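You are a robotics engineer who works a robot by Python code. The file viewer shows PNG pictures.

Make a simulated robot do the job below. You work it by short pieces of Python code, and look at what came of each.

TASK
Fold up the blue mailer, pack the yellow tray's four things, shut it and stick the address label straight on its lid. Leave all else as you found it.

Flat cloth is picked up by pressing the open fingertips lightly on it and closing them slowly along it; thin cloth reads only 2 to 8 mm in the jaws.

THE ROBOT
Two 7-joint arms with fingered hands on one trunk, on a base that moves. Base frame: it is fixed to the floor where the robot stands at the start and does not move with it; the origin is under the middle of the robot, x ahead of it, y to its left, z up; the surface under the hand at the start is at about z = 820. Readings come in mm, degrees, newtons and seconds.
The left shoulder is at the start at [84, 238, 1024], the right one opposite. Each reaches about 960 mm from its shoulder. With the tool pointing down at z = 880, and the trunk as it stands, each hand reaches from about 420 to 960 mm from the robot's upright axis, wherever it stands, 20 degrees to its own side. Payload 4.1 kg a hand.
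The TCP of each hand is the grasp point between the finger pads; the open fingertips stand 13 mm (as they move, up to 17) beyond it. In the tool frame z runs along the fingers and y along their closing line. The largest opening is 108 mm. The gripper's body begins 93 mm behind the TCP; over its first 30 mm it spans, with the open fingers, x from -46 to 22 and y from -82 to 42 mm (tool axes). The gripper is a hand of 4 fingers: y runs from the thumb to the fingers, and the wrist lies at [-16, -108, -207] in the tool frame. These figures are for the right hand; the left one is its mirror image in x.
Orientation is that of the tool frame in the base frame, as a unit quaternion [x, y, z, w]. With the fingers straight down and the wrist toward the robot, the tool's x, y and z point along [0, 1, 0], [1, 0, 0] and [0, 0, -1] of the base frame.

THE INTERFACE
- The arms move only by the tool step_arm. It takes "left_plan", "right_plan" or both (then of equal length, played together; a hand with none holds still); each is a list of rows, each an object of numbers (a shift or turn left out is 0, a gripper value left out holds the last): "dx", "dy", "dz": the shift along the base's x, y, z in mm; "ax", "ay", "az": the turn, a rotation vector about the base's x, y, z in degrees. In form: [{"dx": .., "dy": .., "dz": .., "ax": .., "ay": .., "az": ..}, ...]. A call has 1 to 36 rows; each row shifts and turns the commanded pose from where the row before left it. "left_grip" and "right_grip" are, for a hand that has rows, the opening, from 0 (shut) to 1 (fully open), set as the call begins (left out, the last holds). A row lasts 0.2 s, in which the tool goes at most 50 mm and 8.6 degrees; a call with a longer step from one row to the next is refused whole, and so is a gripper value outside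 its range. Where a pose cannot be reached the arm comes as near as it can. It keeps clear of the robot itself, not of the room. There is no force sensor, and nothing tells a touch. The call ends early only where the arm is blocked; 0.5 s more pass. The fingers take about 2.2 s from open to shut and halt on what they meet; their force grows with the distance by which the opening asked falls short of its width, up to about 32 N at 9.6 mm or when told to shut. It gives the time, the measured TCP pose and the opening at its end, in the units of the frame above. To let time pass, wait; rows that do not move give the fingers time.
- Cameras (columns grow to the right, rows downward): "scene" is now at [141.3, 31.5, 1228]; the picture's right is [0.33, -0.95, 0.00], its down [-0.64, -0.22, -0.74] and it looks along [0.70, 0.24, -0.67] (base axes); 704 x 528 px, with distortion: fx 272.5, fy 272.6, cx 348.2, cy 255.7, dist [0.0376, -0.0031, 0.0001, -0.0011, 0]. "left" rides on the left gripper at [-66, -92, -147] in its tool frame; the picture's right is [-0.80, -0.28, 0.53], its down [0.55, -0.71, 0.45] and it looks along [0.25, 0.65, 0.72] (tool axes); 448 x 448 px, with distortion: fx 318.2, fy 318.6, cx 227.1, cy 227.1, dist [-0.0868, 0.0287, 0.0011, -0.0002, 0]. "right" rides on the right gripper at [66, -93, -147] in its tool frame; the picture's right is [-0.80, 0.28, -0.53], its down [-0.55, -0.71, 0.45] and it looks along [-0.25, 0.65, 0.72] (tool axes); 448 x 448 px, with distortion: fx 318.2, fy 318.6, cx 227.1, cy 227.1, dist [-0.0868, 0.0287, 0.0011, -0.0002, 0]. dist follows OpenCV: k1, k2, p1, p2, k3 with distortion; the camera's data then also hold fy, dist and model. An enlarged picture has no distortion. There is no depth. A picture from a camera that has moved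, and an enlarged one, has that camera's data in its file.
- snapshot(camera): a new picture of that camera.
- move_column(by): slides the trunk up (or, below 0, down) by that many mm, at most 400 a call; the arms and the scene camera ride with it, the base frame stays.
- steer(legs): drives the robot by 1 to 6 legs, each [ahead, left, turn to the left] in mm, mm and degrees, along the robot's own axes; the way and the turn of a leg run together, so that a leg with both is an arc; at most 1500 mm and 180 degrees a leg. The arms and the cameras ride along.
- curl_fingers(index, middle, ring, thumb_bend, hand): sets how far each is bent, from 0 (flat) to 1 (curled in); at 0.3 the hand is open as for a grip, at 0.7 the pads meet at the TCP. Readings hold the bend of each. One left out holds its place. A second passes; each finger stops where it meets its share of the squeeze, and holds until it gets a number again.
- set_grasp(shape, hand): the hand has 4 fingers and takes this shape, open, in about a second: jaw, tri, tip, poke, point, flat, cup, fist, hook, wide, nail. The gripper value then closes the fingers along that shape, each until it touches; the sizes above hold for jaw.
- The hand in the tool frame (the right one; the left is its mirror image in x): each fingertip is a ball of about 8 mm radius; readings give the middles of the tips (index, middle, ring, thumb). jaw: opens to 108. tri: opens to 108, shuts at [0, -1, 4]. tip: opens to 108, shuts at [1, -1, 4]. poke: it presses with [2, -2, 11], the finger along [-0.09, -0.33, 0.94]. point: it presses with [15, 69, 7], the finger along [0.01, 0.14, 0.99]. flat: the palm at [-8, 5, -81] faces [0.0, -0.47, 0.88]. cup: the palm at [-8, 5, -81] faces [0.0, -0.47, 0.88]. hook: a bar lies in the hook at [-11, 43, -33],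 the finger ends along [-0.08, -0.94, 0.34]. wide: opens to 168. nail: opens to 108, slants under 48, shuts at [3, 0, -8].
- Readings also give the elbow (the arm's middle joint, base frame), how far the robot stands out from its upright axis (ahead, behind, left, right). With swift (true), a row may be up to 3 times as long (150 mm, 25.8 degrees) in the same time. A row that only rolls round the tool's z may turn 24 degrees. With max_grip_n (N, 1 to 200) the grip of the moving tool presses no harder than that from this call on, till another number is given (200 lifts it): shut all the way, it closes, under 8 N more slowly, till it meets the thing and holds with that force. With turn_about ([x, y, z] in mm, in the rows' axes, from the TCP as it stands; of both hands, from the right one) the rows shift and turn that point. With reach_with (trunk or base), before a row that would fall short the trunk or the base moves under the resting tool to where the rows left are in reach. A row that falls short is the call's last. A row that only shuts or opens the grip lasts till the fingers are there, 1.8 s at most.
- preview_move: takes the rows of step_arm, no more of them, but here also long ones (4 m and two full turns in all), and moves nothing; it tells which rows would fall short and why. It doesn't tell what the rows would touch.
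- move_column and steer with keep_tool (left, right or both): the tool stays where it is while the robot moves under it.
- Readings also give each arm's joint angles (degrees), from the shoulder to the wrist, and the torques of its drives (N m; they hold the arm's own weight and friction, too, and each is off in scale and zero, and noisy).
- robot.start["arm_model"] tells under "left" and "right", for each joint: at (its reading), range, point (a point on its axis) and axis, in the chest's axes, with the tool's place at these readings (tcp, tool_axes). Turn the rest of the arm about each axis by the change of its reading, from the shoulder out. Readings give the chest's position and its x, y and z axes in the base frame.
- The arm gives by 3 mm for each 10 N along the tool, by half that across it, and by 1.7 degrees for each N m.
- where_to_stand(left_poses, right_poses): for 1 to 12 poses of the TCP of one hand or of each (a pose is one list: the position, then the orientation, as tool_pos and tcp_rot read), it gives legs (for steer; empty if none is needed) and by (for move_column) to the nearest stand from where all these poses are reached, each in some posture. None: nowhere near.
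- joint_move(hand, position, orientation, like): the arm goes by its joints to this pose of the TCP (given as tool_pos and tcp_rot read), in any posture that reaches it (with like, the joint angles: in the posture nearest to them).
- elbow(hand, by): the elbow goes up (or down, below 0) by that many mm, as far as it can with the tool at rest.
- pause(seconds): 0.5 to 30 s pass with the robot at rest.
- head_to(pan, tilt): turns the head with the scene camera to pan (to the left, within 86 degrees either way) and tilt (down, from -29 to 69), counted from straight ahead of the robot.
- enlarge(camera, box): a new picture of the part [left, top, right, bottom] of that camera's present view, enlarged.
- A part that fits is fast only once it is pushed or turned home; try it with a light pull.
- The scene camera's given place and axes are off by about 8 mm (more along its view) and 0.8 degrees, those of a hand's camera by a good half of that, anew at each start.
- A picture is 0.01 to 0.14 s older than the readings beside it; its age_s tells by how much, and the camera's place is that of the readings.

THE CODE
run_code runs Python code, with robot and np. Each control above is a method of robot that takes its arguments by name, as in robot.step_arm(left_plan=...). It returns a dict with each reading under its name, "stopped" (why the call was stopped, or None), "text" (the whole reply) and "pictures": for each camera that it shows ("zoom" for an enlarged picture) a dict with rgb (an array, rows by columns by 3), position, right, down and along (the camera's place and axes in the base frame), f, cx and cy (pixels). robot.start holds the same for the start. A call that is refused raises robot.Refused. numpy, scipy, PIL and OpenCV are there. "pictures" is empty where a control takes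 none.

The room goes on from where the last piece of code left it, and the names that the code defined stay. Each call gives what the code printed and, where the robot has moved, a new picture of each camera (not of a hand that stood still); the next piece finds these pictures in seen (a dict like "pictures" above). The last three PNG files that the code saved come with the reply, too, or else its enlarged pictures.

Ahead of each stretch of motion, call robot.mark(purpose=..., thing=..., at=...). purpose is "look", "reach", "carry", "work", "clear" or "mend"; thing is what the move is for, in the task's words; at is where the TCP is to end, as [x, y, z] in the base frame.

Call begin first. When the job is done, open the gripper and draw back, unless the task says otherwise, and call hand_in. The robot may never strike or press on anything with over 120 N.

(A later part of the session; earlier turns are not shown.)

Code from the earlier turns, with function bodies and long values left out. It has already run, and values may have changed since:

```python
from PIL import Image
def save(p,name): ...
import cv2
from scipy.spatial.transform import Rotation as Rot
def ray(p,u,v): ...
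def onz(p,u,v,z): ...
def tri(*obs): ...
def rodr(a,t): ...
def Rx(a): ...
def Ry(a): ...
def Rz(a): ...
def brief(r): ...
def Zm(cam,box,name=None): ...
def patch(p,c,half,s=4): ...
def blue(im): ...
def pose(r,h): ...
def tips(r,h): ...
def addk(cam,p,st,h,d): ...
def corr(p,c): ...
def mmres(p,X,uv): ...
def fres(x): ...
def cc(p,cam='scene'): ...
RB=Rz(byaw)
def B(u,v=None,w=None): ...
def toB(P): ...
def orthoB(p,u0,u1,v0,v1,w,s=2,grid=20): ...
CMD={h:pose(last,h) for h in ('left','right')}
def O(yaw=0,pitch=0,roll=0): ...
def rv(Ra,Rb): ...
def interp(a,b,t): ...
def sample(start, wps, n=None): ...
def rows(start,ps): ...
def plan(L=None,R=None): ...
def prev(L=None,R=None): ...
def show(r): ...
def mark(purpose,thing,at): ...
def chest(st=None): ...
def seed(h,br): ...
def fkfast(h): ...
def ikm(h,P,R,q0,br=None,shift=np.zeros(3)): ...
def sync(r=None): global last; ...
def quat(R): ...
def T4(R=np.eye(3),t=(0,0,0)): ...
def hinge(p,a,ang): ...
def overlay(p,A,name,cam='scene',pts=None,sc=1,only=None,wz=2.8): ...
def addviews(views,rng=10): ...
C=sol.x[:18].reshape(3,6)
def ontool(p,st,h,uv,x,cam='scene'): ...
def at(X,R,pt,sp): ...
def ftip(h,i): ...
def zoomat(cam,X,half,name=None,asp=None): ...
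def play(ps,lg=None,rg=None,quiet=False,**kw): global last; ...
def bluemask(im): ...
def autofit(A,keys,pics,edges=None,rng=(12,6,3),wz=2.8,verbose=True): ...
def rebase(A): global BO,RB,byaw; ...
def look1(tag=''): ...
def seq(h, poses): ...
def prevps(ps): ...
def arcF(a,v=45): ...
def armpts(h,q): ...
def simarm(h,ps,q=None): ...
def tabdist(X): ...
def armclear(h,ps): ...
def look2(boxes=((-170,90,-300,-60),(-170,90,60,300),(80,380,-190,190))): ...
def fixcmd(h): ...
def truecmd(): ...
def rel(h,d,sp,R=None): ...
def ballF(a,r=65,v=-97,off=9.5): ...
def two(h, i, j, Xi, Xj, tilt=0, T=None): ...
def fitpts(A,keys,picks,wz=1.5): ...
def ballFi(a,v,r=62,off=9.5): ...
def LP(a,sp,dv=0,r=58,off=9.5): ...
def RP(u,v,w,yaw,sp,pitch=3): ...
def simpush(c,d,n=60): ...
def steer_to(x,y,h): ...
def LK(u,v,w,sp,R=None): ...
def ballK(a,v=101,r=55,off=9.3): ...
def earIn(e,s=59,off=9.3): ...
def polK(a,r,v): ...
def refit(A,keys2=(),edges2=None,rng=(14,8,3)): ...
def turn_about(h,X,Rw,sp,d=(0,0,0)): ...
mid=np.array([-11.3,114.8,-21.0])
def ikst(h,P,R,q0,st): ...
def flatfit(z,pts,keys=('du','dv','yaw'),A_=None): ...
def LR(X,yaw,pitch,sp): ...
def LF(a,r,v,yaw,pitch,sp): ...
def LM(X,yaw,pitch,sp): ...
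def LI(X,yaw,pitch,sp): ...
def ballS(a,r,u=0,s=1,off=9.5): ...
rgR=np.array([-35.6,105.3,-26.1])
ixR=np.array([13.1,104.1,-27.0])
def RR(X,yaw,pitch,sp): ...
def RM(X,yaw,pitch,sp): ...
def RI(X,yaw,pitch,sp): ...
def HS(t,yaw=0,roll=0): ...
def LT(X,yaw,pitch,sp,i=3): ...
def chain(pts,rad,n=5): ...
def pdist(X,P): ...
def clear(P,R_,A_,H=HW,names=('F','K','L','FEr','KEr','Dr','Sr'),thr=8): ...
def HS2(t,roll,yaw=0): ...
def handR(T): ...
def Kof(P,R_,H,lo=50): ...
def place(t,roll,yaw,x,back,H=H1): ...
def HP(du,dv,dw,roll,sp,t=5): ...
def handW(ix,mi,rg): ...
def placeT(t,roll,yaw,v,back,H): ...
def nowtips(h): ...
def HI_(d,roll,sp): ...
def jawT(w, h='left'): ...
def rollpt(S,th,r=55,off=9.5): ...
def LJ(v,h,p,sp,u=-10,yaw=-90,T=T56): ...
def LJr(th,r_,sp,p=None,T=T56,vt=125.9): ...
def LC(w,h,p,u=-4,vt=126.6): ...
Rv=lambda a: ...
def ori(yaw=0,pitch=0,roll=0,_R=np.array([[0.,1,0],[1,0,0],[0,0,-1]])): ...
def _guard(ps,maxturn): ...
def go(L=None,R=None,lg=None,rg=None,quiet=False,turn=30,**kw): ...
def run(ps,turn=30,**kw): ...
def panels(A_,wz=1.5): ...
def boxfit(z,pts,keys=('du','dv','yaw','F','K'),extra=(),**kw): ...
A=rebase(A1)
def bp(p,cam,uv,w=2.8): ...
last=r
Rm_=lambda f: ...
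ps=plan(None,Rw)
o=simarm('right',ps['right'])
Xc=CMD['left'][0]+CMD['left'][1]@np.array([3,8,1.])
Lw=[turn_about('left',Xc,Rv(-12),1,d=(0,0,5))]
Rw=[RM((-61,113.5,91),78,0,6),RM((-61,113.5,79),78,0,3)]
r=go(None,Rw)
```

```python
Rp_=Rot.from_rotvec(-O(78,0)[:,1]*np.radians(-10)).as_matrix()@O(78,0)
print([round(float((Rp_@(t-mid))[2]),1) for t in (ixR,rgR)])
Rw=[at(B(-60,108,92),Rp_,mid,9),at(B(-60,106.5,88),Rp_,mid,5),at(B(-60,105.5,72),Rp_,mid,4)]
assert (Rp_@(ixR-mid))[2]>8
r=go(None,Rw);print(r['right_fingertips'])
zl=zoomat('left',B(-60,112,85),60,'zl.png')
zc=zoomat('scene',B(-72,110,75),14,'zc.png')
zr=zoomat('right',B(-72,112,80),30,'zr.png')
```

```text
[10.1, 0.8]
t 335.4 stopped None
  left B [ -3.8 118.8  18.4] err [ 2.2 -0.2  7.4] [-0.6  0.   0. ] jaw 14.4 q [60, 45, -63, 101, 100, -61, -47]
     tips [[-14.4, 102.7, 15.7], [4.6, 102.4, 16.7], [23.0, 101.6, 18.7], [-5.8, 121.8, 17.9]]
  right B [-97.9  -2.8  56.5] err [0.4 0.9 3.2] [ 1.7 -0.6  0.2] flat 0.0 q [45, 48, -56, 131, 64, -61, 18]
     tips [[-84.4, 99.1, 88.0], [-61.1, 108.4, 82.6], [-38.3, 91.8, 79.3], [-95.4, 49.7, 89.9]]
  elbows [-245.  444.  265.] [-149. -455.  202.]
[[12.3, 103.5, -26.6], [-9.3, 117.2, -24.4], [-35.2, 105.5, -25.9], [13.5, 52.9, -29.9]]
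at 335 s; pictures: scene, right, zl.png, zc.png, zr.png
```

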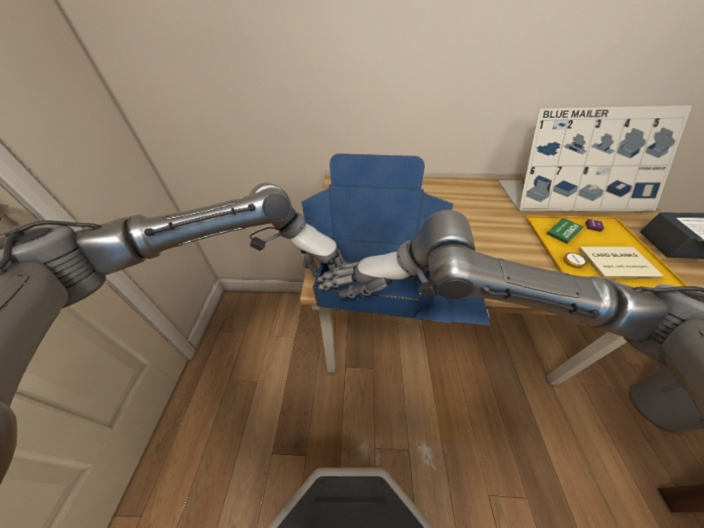

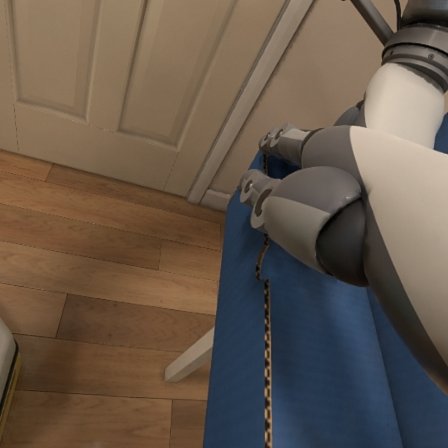

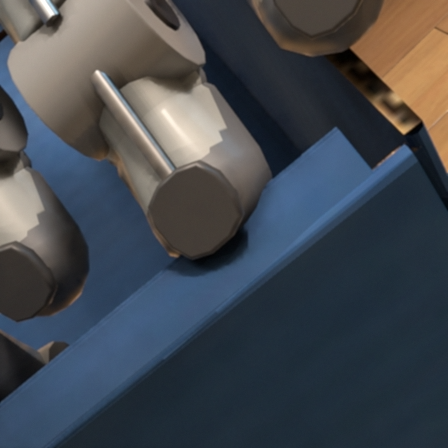

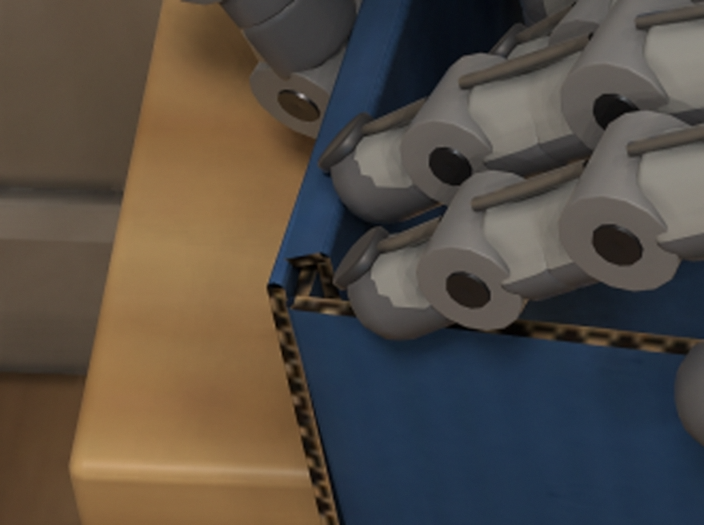

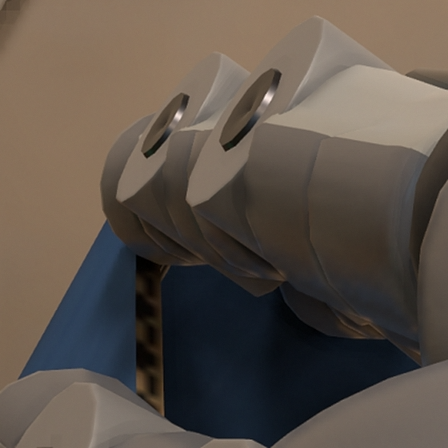

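```python
Rw=[at(B(-61,104,100),Rp_,mid,14),RM((-66,106,116),60,-8,14),RM((-66,110,116),30,-20,14),RM((-61,111,101),10,-26,10)]
ps=plan(None,Rw);o=simarm('right',ps['right']);print(np.array([q for q,_ in o]).round()[::3],armclear('right',ps['right'])[0])
print(prev(None,Rw)[1][:200])
mark('mend','blue mailer left wall top',Rw[-1][0])
r=go(None,Rw,turn=90)
zl=zoomat('left',B(-60,112,88),50,'zl.png')
zr=zoomat('right',B(-60,112,88),50,'zr.png')
```

```text
[[ 47.  48. -57. 131.  66. -63.  19.]
 [ 53.  45. -60. 138.  55. -74.  39.]
 [ 68.  41. -73. 141.  53. -85.  69.]
 [ 87.  36. -84. 137.  65. -82.  97.]
 [ 96.  31. -89. 131.  75. -78. 112.]] 261
every row is in reach
right fingertips at the last pose, as now bent (base frame): [[196.0, 753.0, 930.0], [211.0, 735.0, 923.0], [208.0, 708.0, 930.0], [153.0, 744.0, 956.0]]
t 338.9 stopped None
  left B [ -3.7 118.5  18.3] err [ 2.3 -0.5  7.3] [-0.7  0.1 -0.1] jaw 14.2 q [60, 45, -64, 101, 99, -61, -47]
     tips [[-14.4, 102.4, 15.6], [4.6, 102.1, 16.6], [23.0, 101.3, 18.6], [-4.9, 121.1, 17.9]]
  right B [-173.4  102.8  133.2] err [0.3 0.1 0.7] [ 0.1  0.2 -0. ] flat 0.0 q [79, 24, -72, 128, 74, -100, 116]
     tips [[-72.5, 133.1, 111.5], [-60.9, 110.2, 101.2], [-62.8, 86.6, 109.8], [-116.0, 126.6, 136.7]]
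  elbows [-247.  443.  270.] [ -55. -236.  331.]
at 339 s; pictures: scene, right, zl.png, zr.png
```

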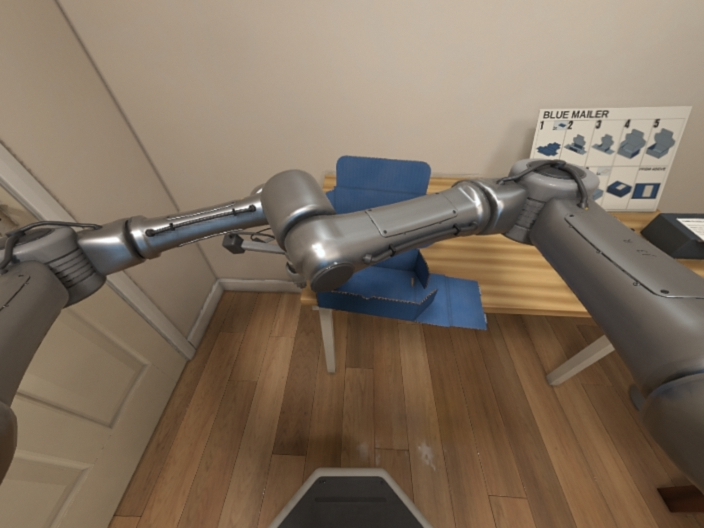

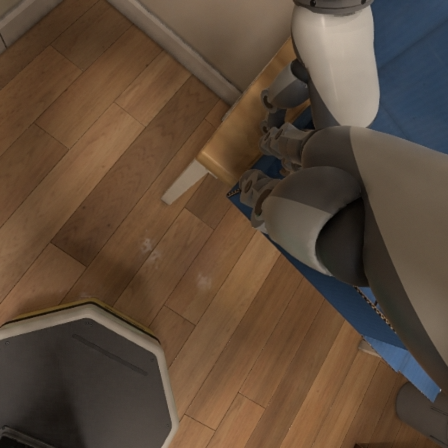

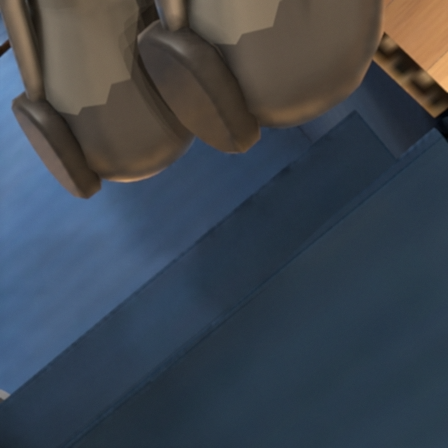

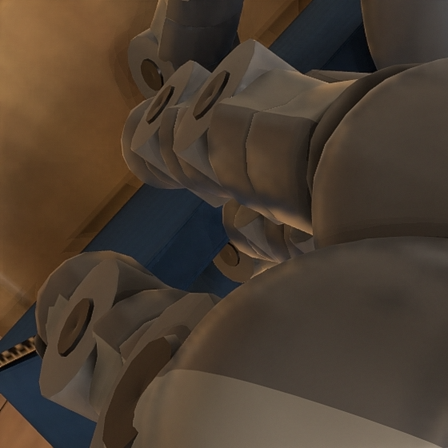

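```python
import inspect
show(last)
p=robot.snapshot(camera='scene')['pictures']['scene'];save(p,'a.png')
z=zoomat('scene',B(-20,100,50),70,'b.png')
p=robot.snapshot(camera='right')['pictures']['right'];save(p,'c.png')
```

```text
t 338.9 stopped None
  left B [ -3.7 118.5  18.3] err [ 2.3 -0.5  7.3] [-0.7  0.1 -0.1] jaw 14.2 q [60, 45, -64, 101, 99, -61, -47]
     tips [[-14.4, 102.4, 15.6], [4.6, 102.1, 16.6], [23.0, 101.3, 18.6], [-4.9, 121.1, 17.9]]
  right B [-173.4  102.8  133.2] err [0.3 0.1 0.7] [ 0.1  0.2 -0. ] flat 0.0 q [79, 24, -72, 128, 74, -100, 116]
     tips [[-72.5, 133.1, 111.5], [-60.9, 110.2, 101.2], [-62.8, 86.6, 109.8], [-116.0, 126.6, 136.7]]
at 339 s; pictures: a.png, b.png, c.png
```

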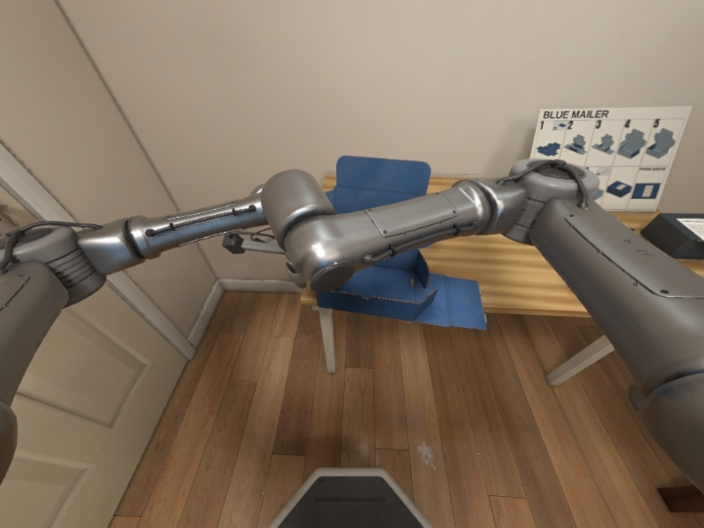

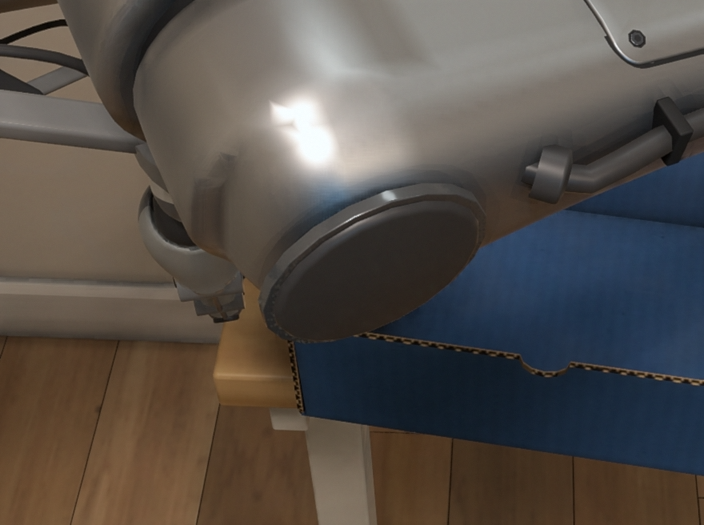

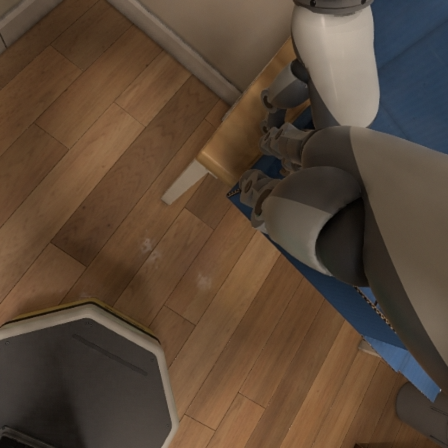

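```python
p=robot.snapshot(camera='left')['pictures']['left'];overlay(p,A,'a.png','left',pts=list(tips(last,'right'))+list(tips(last,'left')),sc=2)
z=zoomat('left',B(-55,110,60),80,'b.png')
z=zoomat('right',B(-60,110,80),70,'c.png')
```

```text
at 339 s; pictures: a.png, b.png, c.png
```

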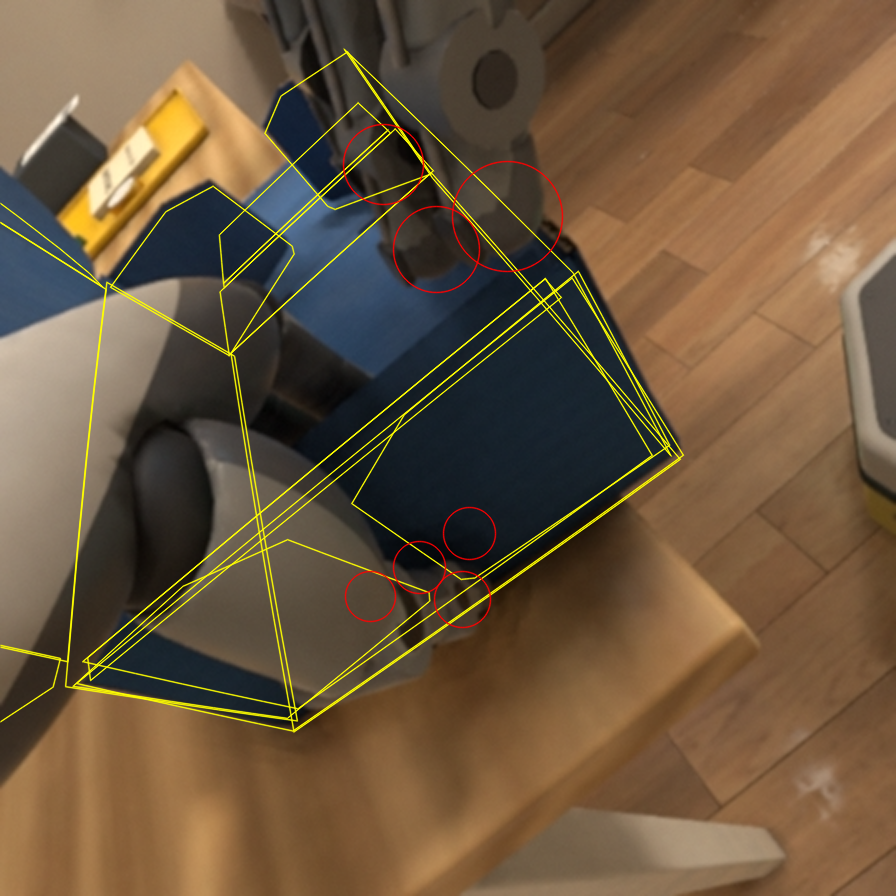

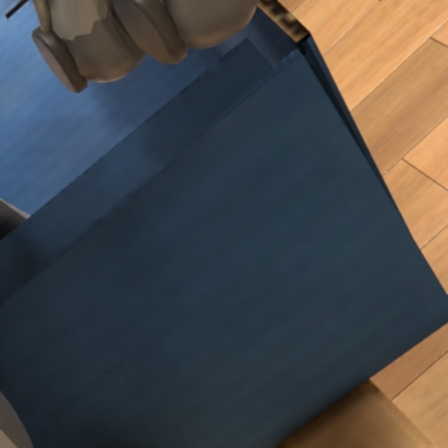

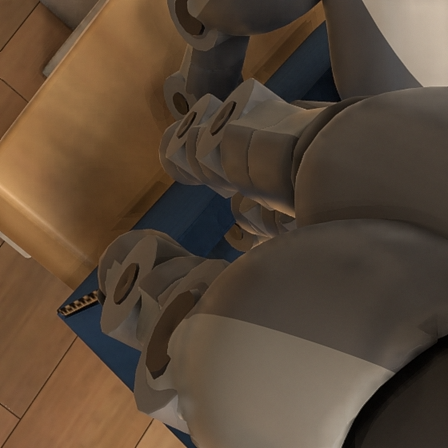

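```python
z=zoomat('left',B(-55,110,60),80,'b.png');q=cc(z,'left')
def onu(q,uv,u):
    o,d=ray(q,*uv);o=toB(o);d=d@RB;return (o+d*(u-o[0])/d[0]).round(1)
def onv(q,uv,v):
    o,d=ray(q,*uv);o=toB(o);d=d@RB;return (o+d*(v-o[1])/d[1]).round(1)
print('cam',toB(q['position']).round())
for n,uv in dict(outer=(303,50),sin=(248,39),sout=(272,70),bot=(447,297)).items():
    print(n,[onz(q,*uv,820+w).round(0).tolist() and toB(onz(q,*uv,820+w)).round(1).tolist() for w in ((0,3) if n=='bot' else (76,79,82,85))])
print(last['left_joint torques'],last['right_joint torques'])
```

```text
cam [-65. 215. 164.]
outer [[-81.4, 106.3, 76.0], [-80.9, 110.0, 79.0], [-80.3, 113.7, 82.0], [-79.7, 117.4, 85.0]]
sin [[-76.7, 95.3, 76.0], [-76.3, 99.4, 79.0], [-75.9, 103.5, 82.0], [-75.5, 107.5, 85.0]]
sout [[-76.1, 105.3, 76.0], [-75.7, 109.0, 79.0], [-75.4, 112.8, 82.0], [-75.0, 116.5, 85.0]]
bot [[-80.3, 107.3, 0.0], [-80.0, 109.2, 3.0]]
[13.56, 6.43, 1.83, -0.36, -0.95, -0.36, -0.12] [26.62, 4.02, 8.96, 0.6, -1.41, -0.3, 0.0]
at 339 s; pictures: b.png
```

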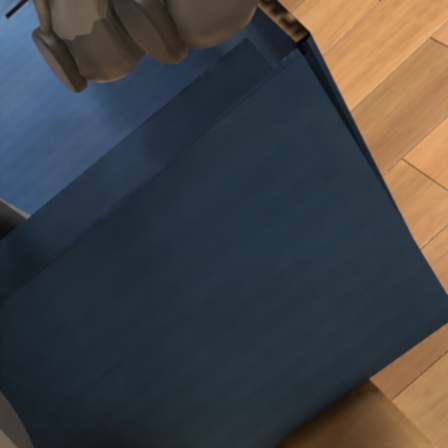

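```python
zl=zoomat('left',B(-65,112,45),95,'a.png');zr=zoomat('right',B(-75,112,80),40,'b.png');zs=zoomat('scene',B(-76,100,40),60,'c.png')
```

```text
at 339 s; pictures: a.png, b.png, c.png
```

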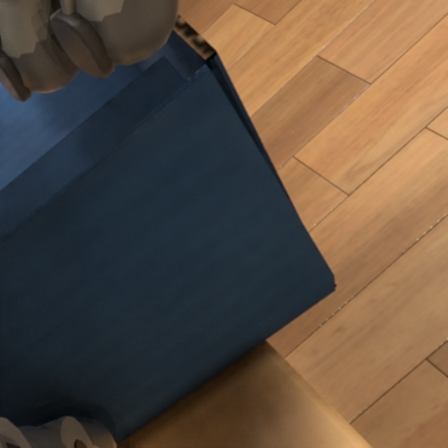

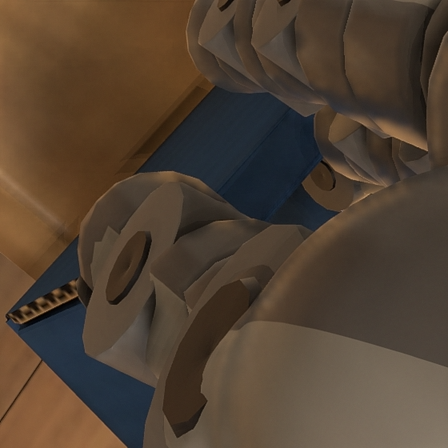

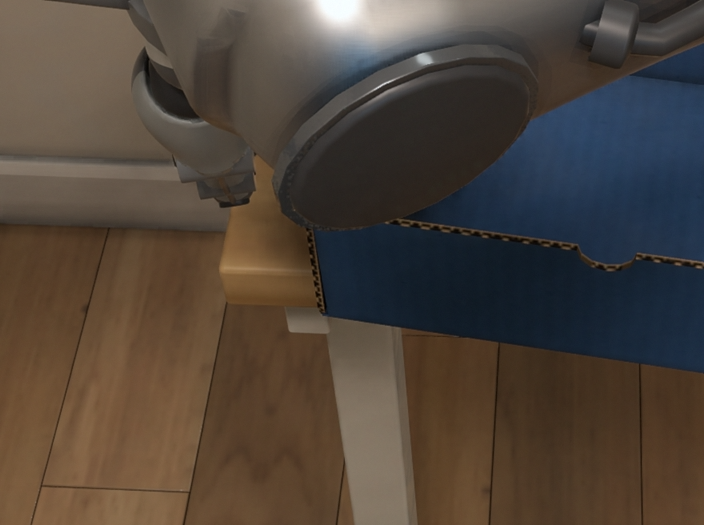

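```python
X,e=tri((cc(zl,'left'),335,288),(cc(zs),323,314));print('bot',toB(X).round(1),e)
X,e=tri((cc(zl,'left'),335,288),(cc(zr,'right'),7,318));print('bot',toB(X).round(1),e)
X,e=tri((cc(zs),323,314),(cc(zr,'right'),7,318));print('bot',toB(X).round(1),e)
ql=cc(zl,'left')
for w in (0,1.5,3,5): print(w,toB(onz(ql,335,288,820+w)).round(1),toB(onz(cc(zs),323,314,820+w)).round(1))
for w in (77,79,81,83): print(w,toB(onz(ql,206,67,820+w)).round(1),toB(onz(ql,165,56,820+w)).round(1))
print(C)
```

```text
bot [-78.4 115.    4.5] [0.4, 0.4]
bot [-78.5 116.4   5.8] [0.9, 0.9]
bot [-77.  116.2   1. ] [0.4, 0.4]
0 [-78.4 111.9   0. ] [-76.  116.3   0. ]
1.5 [-78.3 112.8   1.5] [-76.9 115.9   1.5]
3 [-78.2 113.8   3. ] [-77.8 115.6   3. ]
5 [-78. 115.   5.] [-79.1 115.1   5. ]
77 [-80.6 107.   77. ] [-76.7  96.5  77. ]
79 [-80.2 109.4  79. ] [-76.4  99.2  79. ]
81 [-79.8 111.9  81. ] [-76.2 102.   81. ]
83 [-79.5 114.4  83. ] [-75.9 104.7  83. ]
[[-5.22  4.38  2.78 -0.11 -0.07  0.12]
 [ 0.63 -2.74  1.8  -0.12 -0.46 -0.17]
 [ 5.15  4.51  3.72  0.16  0.03 -0.44]]
at 339 s; pictures: none, as the robot has not moved
```

```python
w=RM((-61,110.5,76),10,-26,5)
mark('work','blue mailer: press left wall top down so its tabs click',w[0])
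go(L=[],R=[RM((-61,110.8,90),10,-26,11),w],max_grip_n=12)
print(last['left_joint torques'],last['right_joint torques'])
zl=zoomat('left',B(-55,110,60),80,'a.png');zr=zoomat('right',B(-60,110,80),60,'b.png')
```

```text
t 340.2 stopped None
  left B [ -3.4 120.2  15.9] err [2.6 1.1 4.9] [-0.7 -0.1  0.1] jaw 15.8 q [60, 45, -64, 101, 99, -61, -47]
     tips [[-13.3, 103.5, 12.9], [5.0, 102.1, 13.1], [23.3, 102.2, 16.0], [-5.3, 122.8, 14.4]]
  right B [-172.6  103.2  112.4] err [1.1 1.1 4.9] [ 0.5 -2.2 -0. ] flat 0.0 q [79, 24, -75, 128, 69, -98, 117]
     tips [[-70.8, 133.6, 95.1], [-57.0, 112.1, 85.4], [-61.1, 87.1, 93.5], [-115.3, 126.9, 118.5]]
  elbows [-245.  447.  264.] [ -57. -234.  325.]
[15.41, 6.36, 3.96, 0.53, -0.92, -0.26, -0.05] [19.68, 5.25, 3.82, -1.05, -0.1, -0.16, -0.01]
at 340 s; pictures: scene, right, a.png, b.png
```

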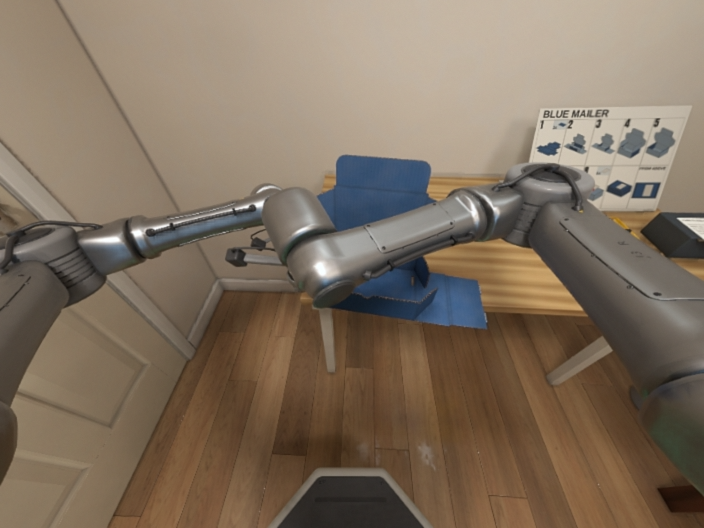

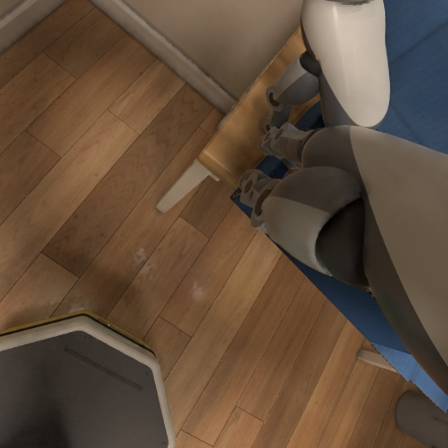

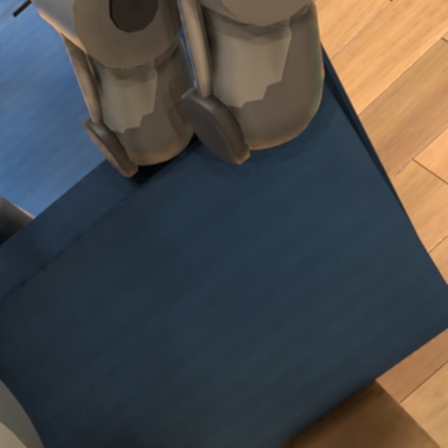

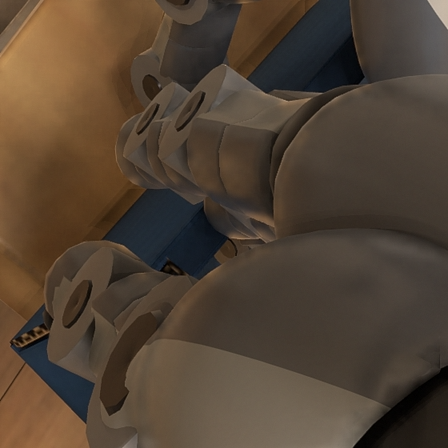

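```python
def enh(p,name,g=2.2,sc=2):
    im=(255*np.clip(p['rgb']/255.*g,0,1)**0.8).astype(np.uint8);Image.fromarray(cv2.resize(im,None,fx=sc,fy=sc,interpolation=cv2.INTER_CUBIC)).save(name)
z1=zoomat('left',B(-40,110,80),42);enh(z1,'a.png')
p=robot.snapshot(camera='left')['pictures']['left'];enh(p,'b.png',1.8)
z2=zoomat('right',B(-45,110,80),38);enh(z2,'c.png',1.8)
```

```text
at 340 s; pictures: a.png, b.png, c.png
```

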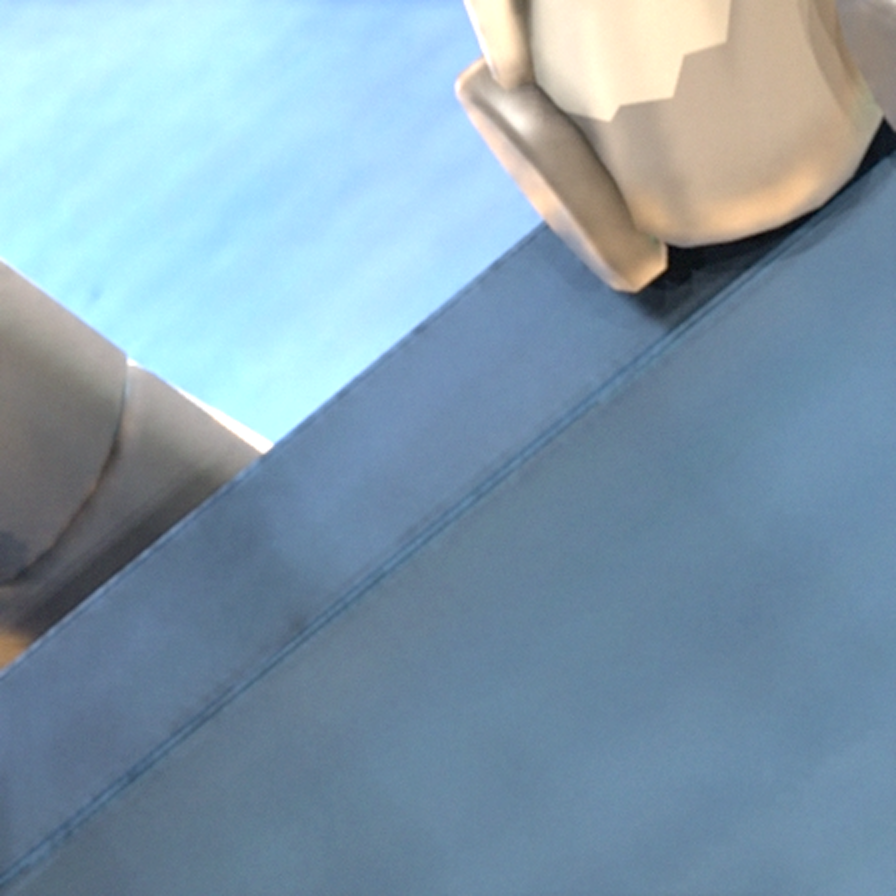

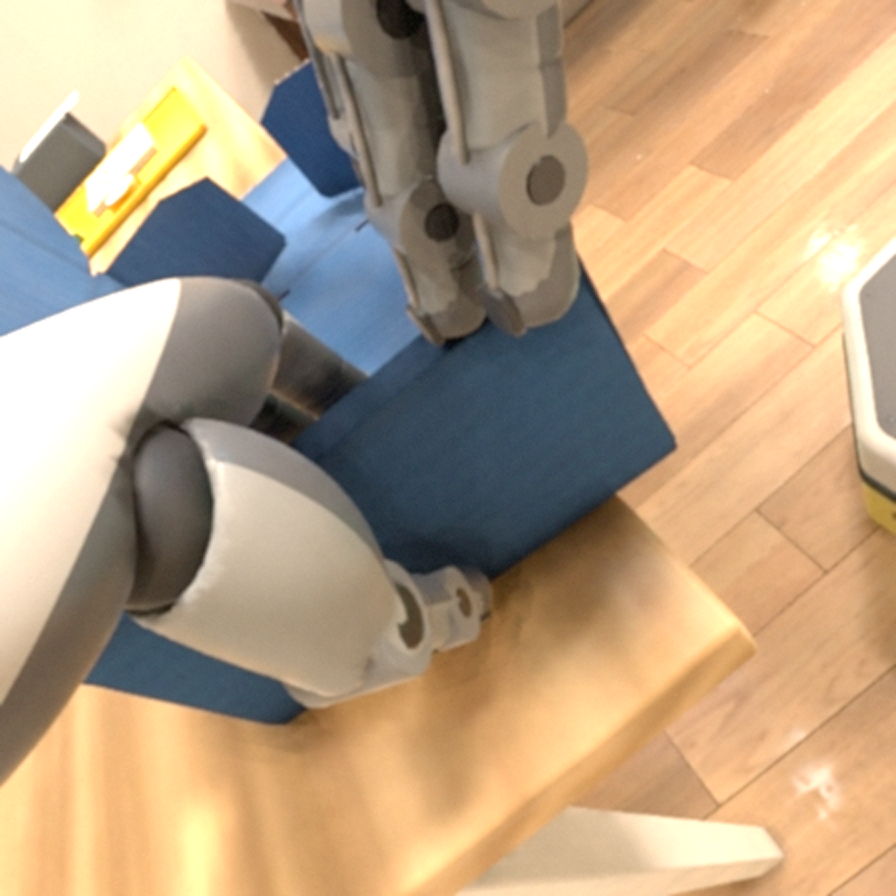

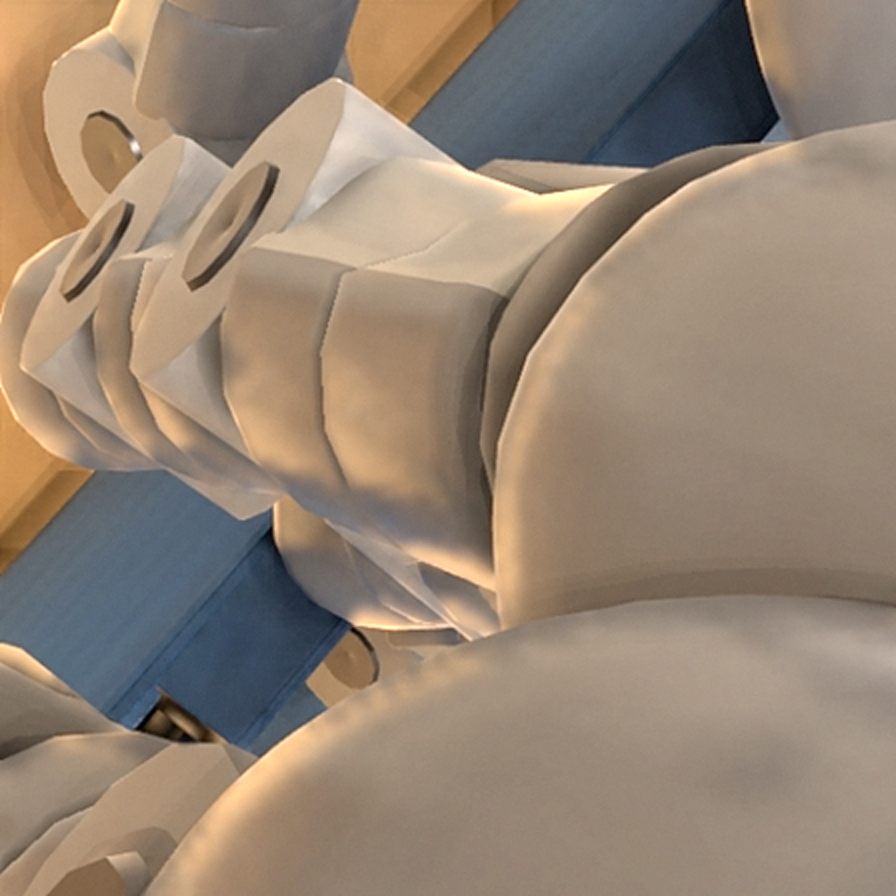

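```python
q=cc(z1,'left')
for n,uv in dict(o1=(300,638),o2=(600,398),i1=(270,450),i2=(540,225),i3=(10,668),o3=(10,880)).items():
    print(n,toB(onz(q,uv[0]/2,uv[1]/2,820+80)).round(1))
print(toB(q['position']))
q=cc(z2,'right');print(toB(q['position']))
for n,uv in dict(o1=(160,690),o2=(270,540),i1=(250,750),i2=(345,625),o3=(600,140),o4=(720,10),i3=(765,130)).items():
    print(n,toB(onz(q,uv[0]/2,uv[1]/2,820+80)).round(1))
```

```text
o1 [-31.1 112.7  80. ]
o2 [-46.5 113.   80. ]
i1 [-33.  101.9  80. ]
i2 [-47.7 101.9  80. ]
i3 [-18.2 101.9  80. ]
o3 [-15.4 113.   80. ]
[-65.83 214.04 161.33]
[-206.65  156.55  282.43]
o1 [-74.3 114.8  80. ]
o2 [-60.  115.8  80. ]
i1 [-72.3 107.5  80. ]
i2 [-60.1 108.   80. ]
o3 [-16.4 116.6  80. ]
o4 [ -0.1 116.2  80. ]
i3 [ -4.2 107.8  80. ]
at 340 s; pictures: none, as the robot has not moved
```

```python
w=RM((-65,107.5,64),10,-26,4)
mark('work','blue mailer: press left wall top down so its tabs click',w[0])
go(L=[],R=[w])
print(last['left_joint torques'],last['right_joint torques']);print(last['text'][:300])
z1=zoomat('left',B(-40,110,80),42);enh(z1,'a.png')
z2=zoomat('right',B(-45,110,80),38);enh(z2,'c.png',1.8)
```

```text
t 341.6 stopped None
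  left B [ -3.8 120.2  15.4] err [2.2 1.2 4.4] [-0.6  0.   0.1] jaw 14.3 q [60, 45, -64, 100, 99, -61, -47]
     tips [[-13.0, 102.2, 12.6], [4.6, 102.1, 12.6], [22.9, 102.2, 15.5], [-5.7, 122.9, 13.9]]
  right B [-175.4  101.7  104.6] err [2.3 2.6 9.1] [ 1.  -4.3  0.3] flat 0.0 q [78, 24, -77, 130, 66, -99, 118]
     tips [[-73.3, 132.8, 91.3], [-55.3, 111.6, 85.9], [-63.2, 86.4, 89.7], [-118.6, 125.7, 113.0]]
  elbows [-245.  447.  264.] [ -58. -233.  321.]
[16.95, 5.92, 4.23, 0.43, -0.42, -0.55, -0.05] [15.27, 5.65, 0.93, -2.64, 1.08, -0.17, 0.09]
clock: 341.6
left_tool_pos: [264.1, 745.8, 835.4]
left_tcp_rot: [1.0, 0.001, 0.0, 0.005]
left_gripper_width: 14.3
left_shape: jaw
left_bend: [0.63, 0.63, 0.64, 0.73]
left_fingertips: [[-7.9, 18.7, 3.0], [9.7, 17.4, 3.0], [27.9, 16.0, 0.1], [-2.1, -2.5, 1.5]]
left_joint angles: [59.9, 45.1, -63.6, 10
at 342 s; pictures: scene, right, a.png, c.png
```

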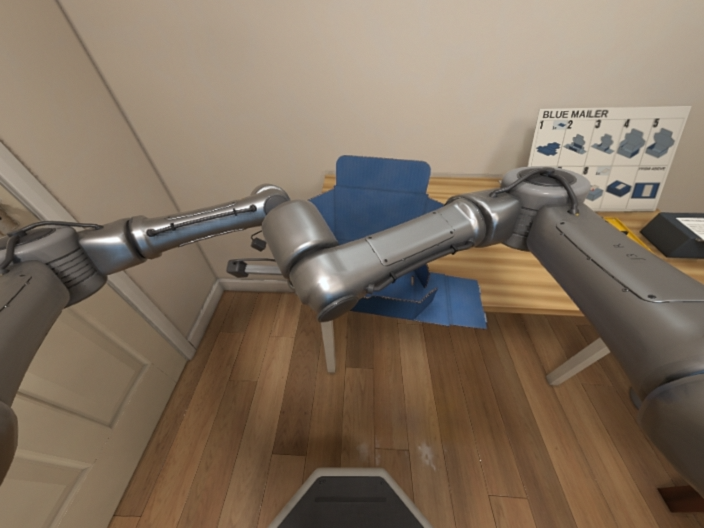

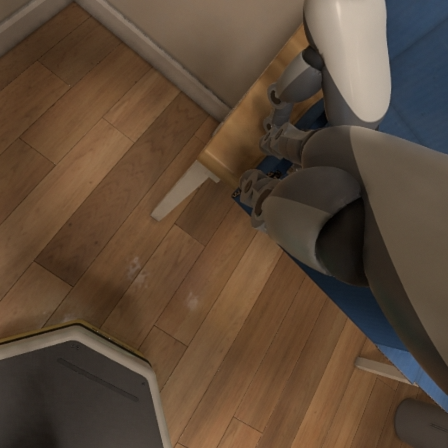

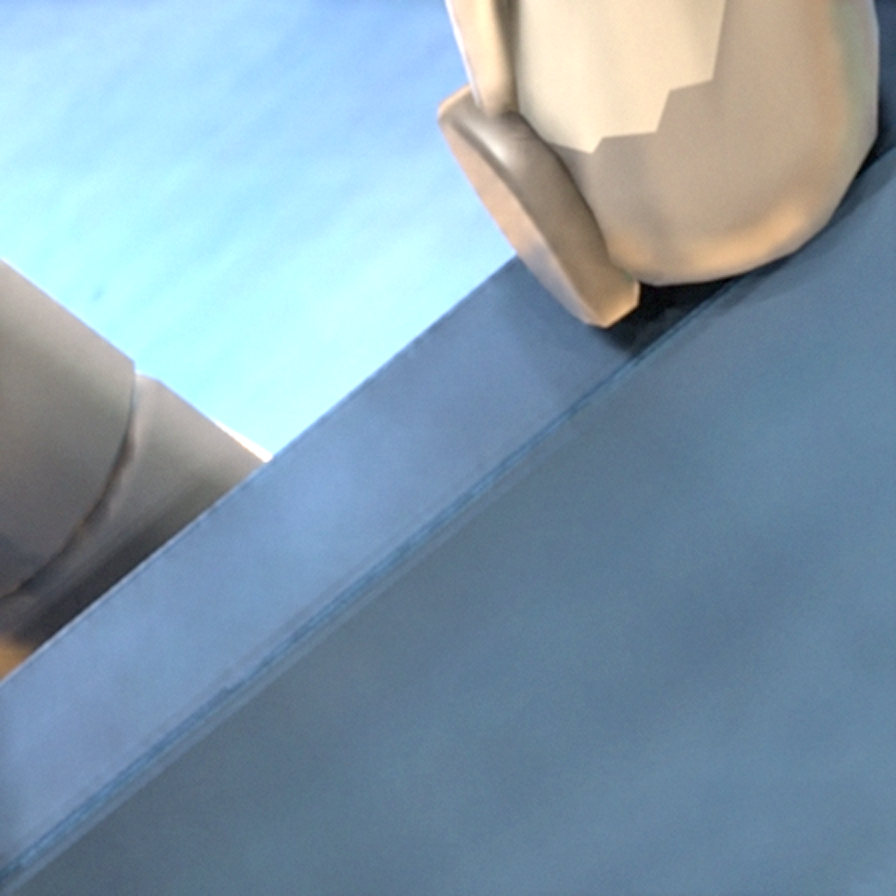

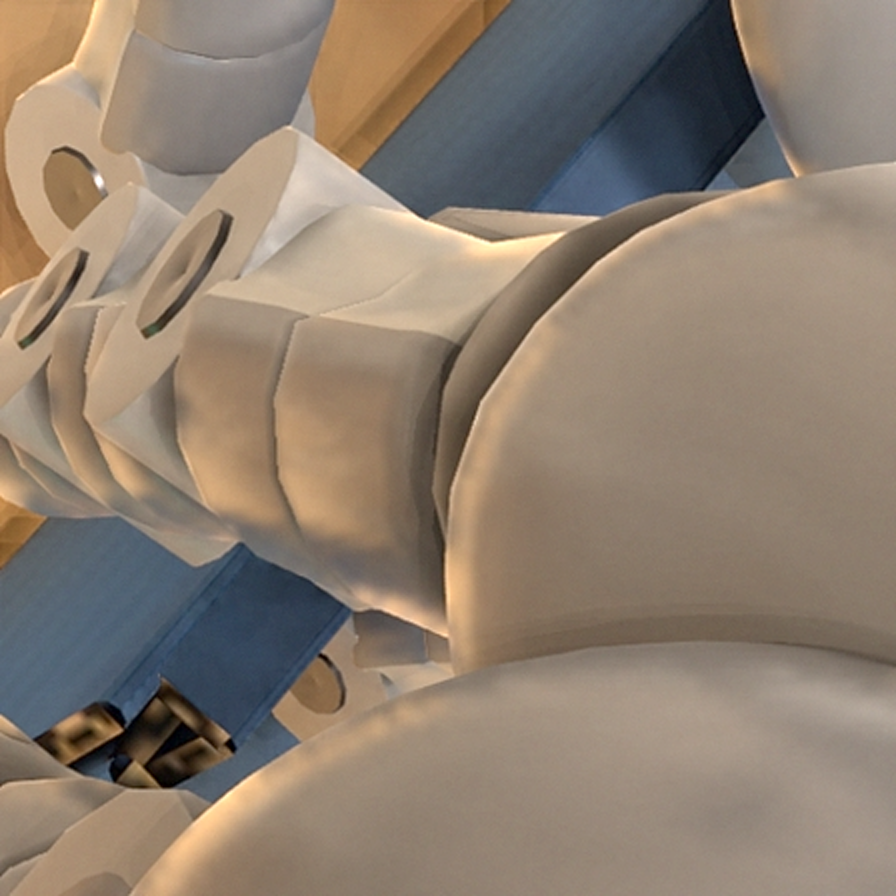

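```python
q=cc(z1,'left')
for n,uv in dict(o1=(300,636),o2=(600,388),i1=(270,460),i2=(515,258),i3=(10,676),o3=(10,872)).items():
    print(n,toB(onz(q,uv[0]/2,uv[1]/2,820+80)).round(1))
q=cc(z2,'right');print(toB(q['position']))
for n,uv in dict(o1=(160,665),o2=(248,548),i1=(235,745),i2=(352,610),o3=(550,200),o4=(715,10),i3=(765,118)).items():
    print(n,toB(onz(q,uv[0]/2,uv[1]/2,820+80)).round(1))
z3=zoomat('right',B(-74,112,80),19);enh(z3,'a.png',1.8)
z4=zoomat('scene',B(0,-20,40),70,'b.png')
print(last['right_bend'],last['right_fingertips'],mid)
```

```text
o1 [-31.2 112.6  80. ]
o2 [-46.7 112.4  80. ]
i1 [-32.9 102.3  80. ]
i2 [-46.2 102.4  80. ]
i3 [-18.1 102.3  80. ]
o3 [-15.5 112.5  80. ]
[-216.8   153.65  273.01]
o1 [-74.  115.6  80. ]
o2 [-62.4 116.2  80. ]
i1 [-73.9 108.3  80. ]
i2 [-59.5 108.1  80. ]
o3 [-22.7 115.9  80. ]
o4 [  1.1 115.8  80. ]
i3 [ -2.  107.8  80. ]
[0.0, 0.0, 0.0, 0.7] [[12.3, 103.5, -26.6], [-11.8, 118.4, -26.8], [-35.2, 105.5, -25.9], [13.5, 52.9, -29.9]] [-11.3 114.8 -21. ]
at 342 s; pictures: a.png, b.png
```

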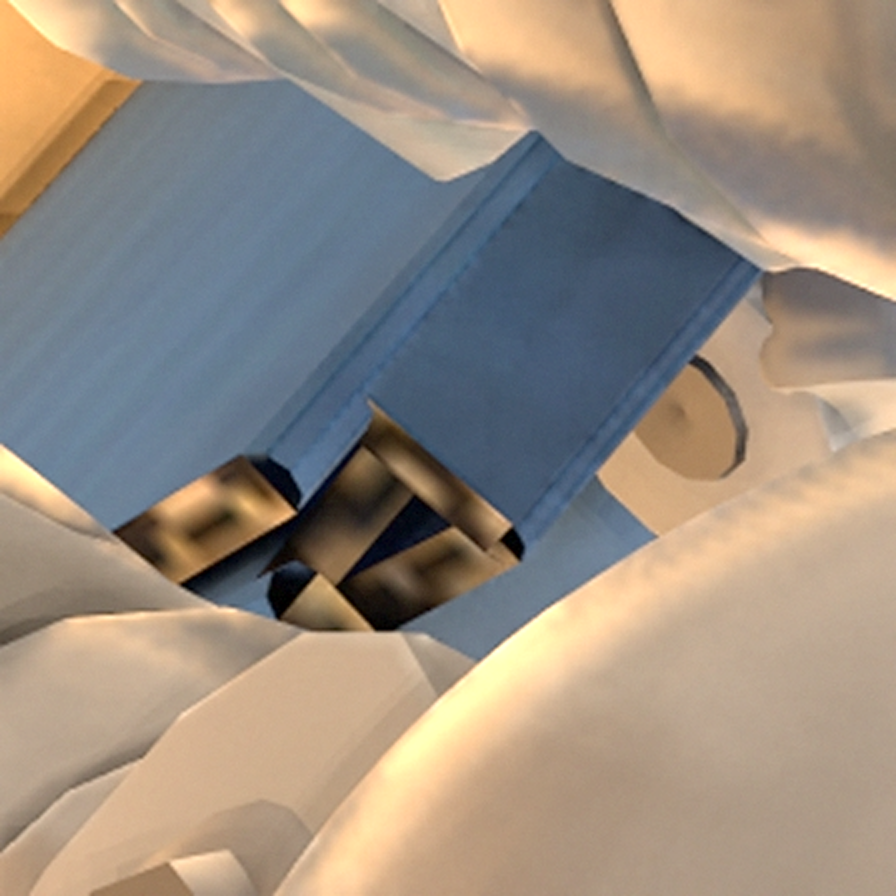

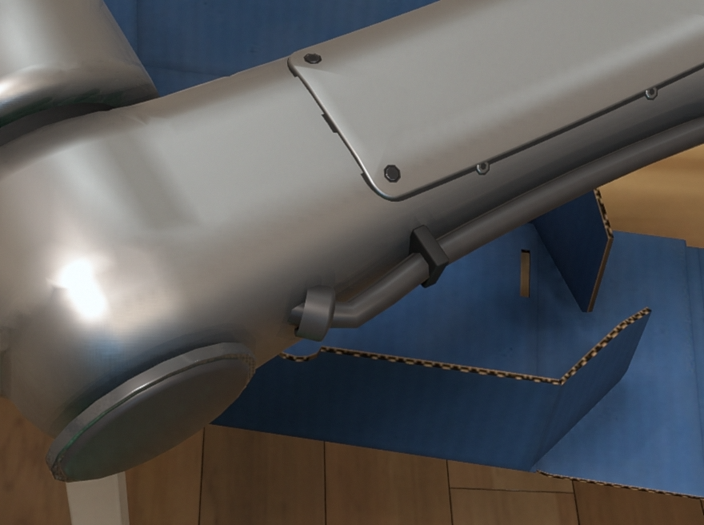

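```python
Pn=panels(A)
for n in Pn:
    if n[1:2]=='E': print(n,Pn[n].round(1).tolist())
zs=zoomat('scene',B(0,-60,40),90,'a.png');overlay(zs,A,'b.png')
```

```text
FEl [[-76.6, 112.5, 4.5], [-7.2, 112.4, 8.0], [-4.4, 112.4, 11.6], [-7.1, 112.4, 64.5], [-32.6, 112.5, 75.8], [-80.2, 112.5, 76.4]]
KEl [[76.8, 112.5, 4.5], [7.7, 112.3, 11.9], [5.1, 112.3, 15.7], [10.8, 112.3, 68.4], [36.9, 112.4, 78.2], [84.5, 112.5, 76.1]]
FEr [[-76.6, -112.5, 4.5], [-21.6, -154.8, 7.2], [-19.4, -156.7, 10.9], [-22.0, -156.7, 63.8], [-42.5, -141.4, 75.3], [-80.2, -112.5, 76.4]]
KEr [[76.8, -112.5, 4.5], [12.6, -138.2, 11.4], [10.2, -139.3, 15.1], [15.9, -139.3, 67.8], [40.3, -130.1, 77.8], [84.5, -112.5, 76.1]]
at 342 s; pictures: a.png, b.png
```

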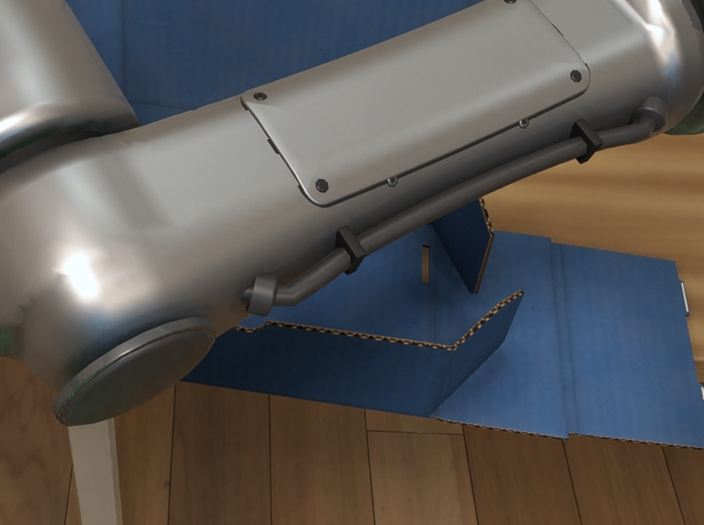

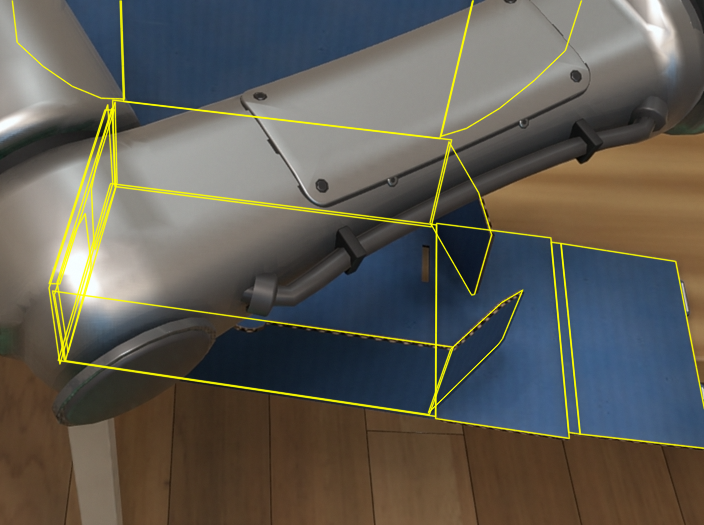

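```python
w=RM((-69,105,54),10,-26,4)
print(prev([], [w]))
mark('work','blue mailer: press left wall top down so its tabs click',w[0])
go(L=[],R=[w],max_grip_n=6)
print(last['left_joint torques'],last['right_joint torques'],last['left_fingertips'])
z1=zoomat('left',B(-40,110,80),42);enh(z1,'a.png')
z3=zoomat('right',B(-74,112,80),19);enh(z3,'c.png',1.8)
```

```text
(3, 'every row is in reach\nleft fingertips at the last pose, as now bent (base frame): [[254.0, 727.0, 826.0], [272.0, 728.0, 827.0], [290.0, 729.0, 830.0], [260.0, 748.0, 829.0]]\nright fingertips at the last pose, as now bent (base frame): [[188.0, 746.0, 883.0], [207.0, 728.0, 878.0], [201.0, 701.0, 883.0], [145.0, 737.0, 909.0]]')
t 342.6 stopped None
  left B [ -5.6 119.3  14.1] err [0.4 0.2 3.1] [-0.4 -0.1  0.2] jaw 15.0 q [60, 45, -64, 101, 99, -61, -46]
     tips [[-15.1, 102.2, 11.6], [2.9, 100.3, 11.5], [19.4, 101.2, 13.6], [-7.7, 122.8, 12.0]]
  right B [-177.5  100.3   97.8] err [ 4.1  3.7 12.3] [ 1.4 -6.3  0.6] flat 0.0 q [78, 23, -79, 131, 63, -99, 120]
     tips [[-75.1, 131.9, 88.4], [-55.9, 113.0, 83.3], [-64.8, 85.5, 86.8], [-121.1, 124.5, 108.4]]
  elbows [-245.  447.  264.] [ -58. -231.  313.]
[17.08, 7.15, 4.93, 2.01, -0.33, -0.49, -0.01] [10.58, 4.69, -2.5, -2.36, 3.38, 0.51, 0.13] [[-8.2, 17.7, 2.6], [9.9, 18.3, 2.7], [26.3, 16.2, 0.6], [-2.3, -3.4, 2.1]]
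at 343 s; pictures: scene, right, a.png, c.png
```

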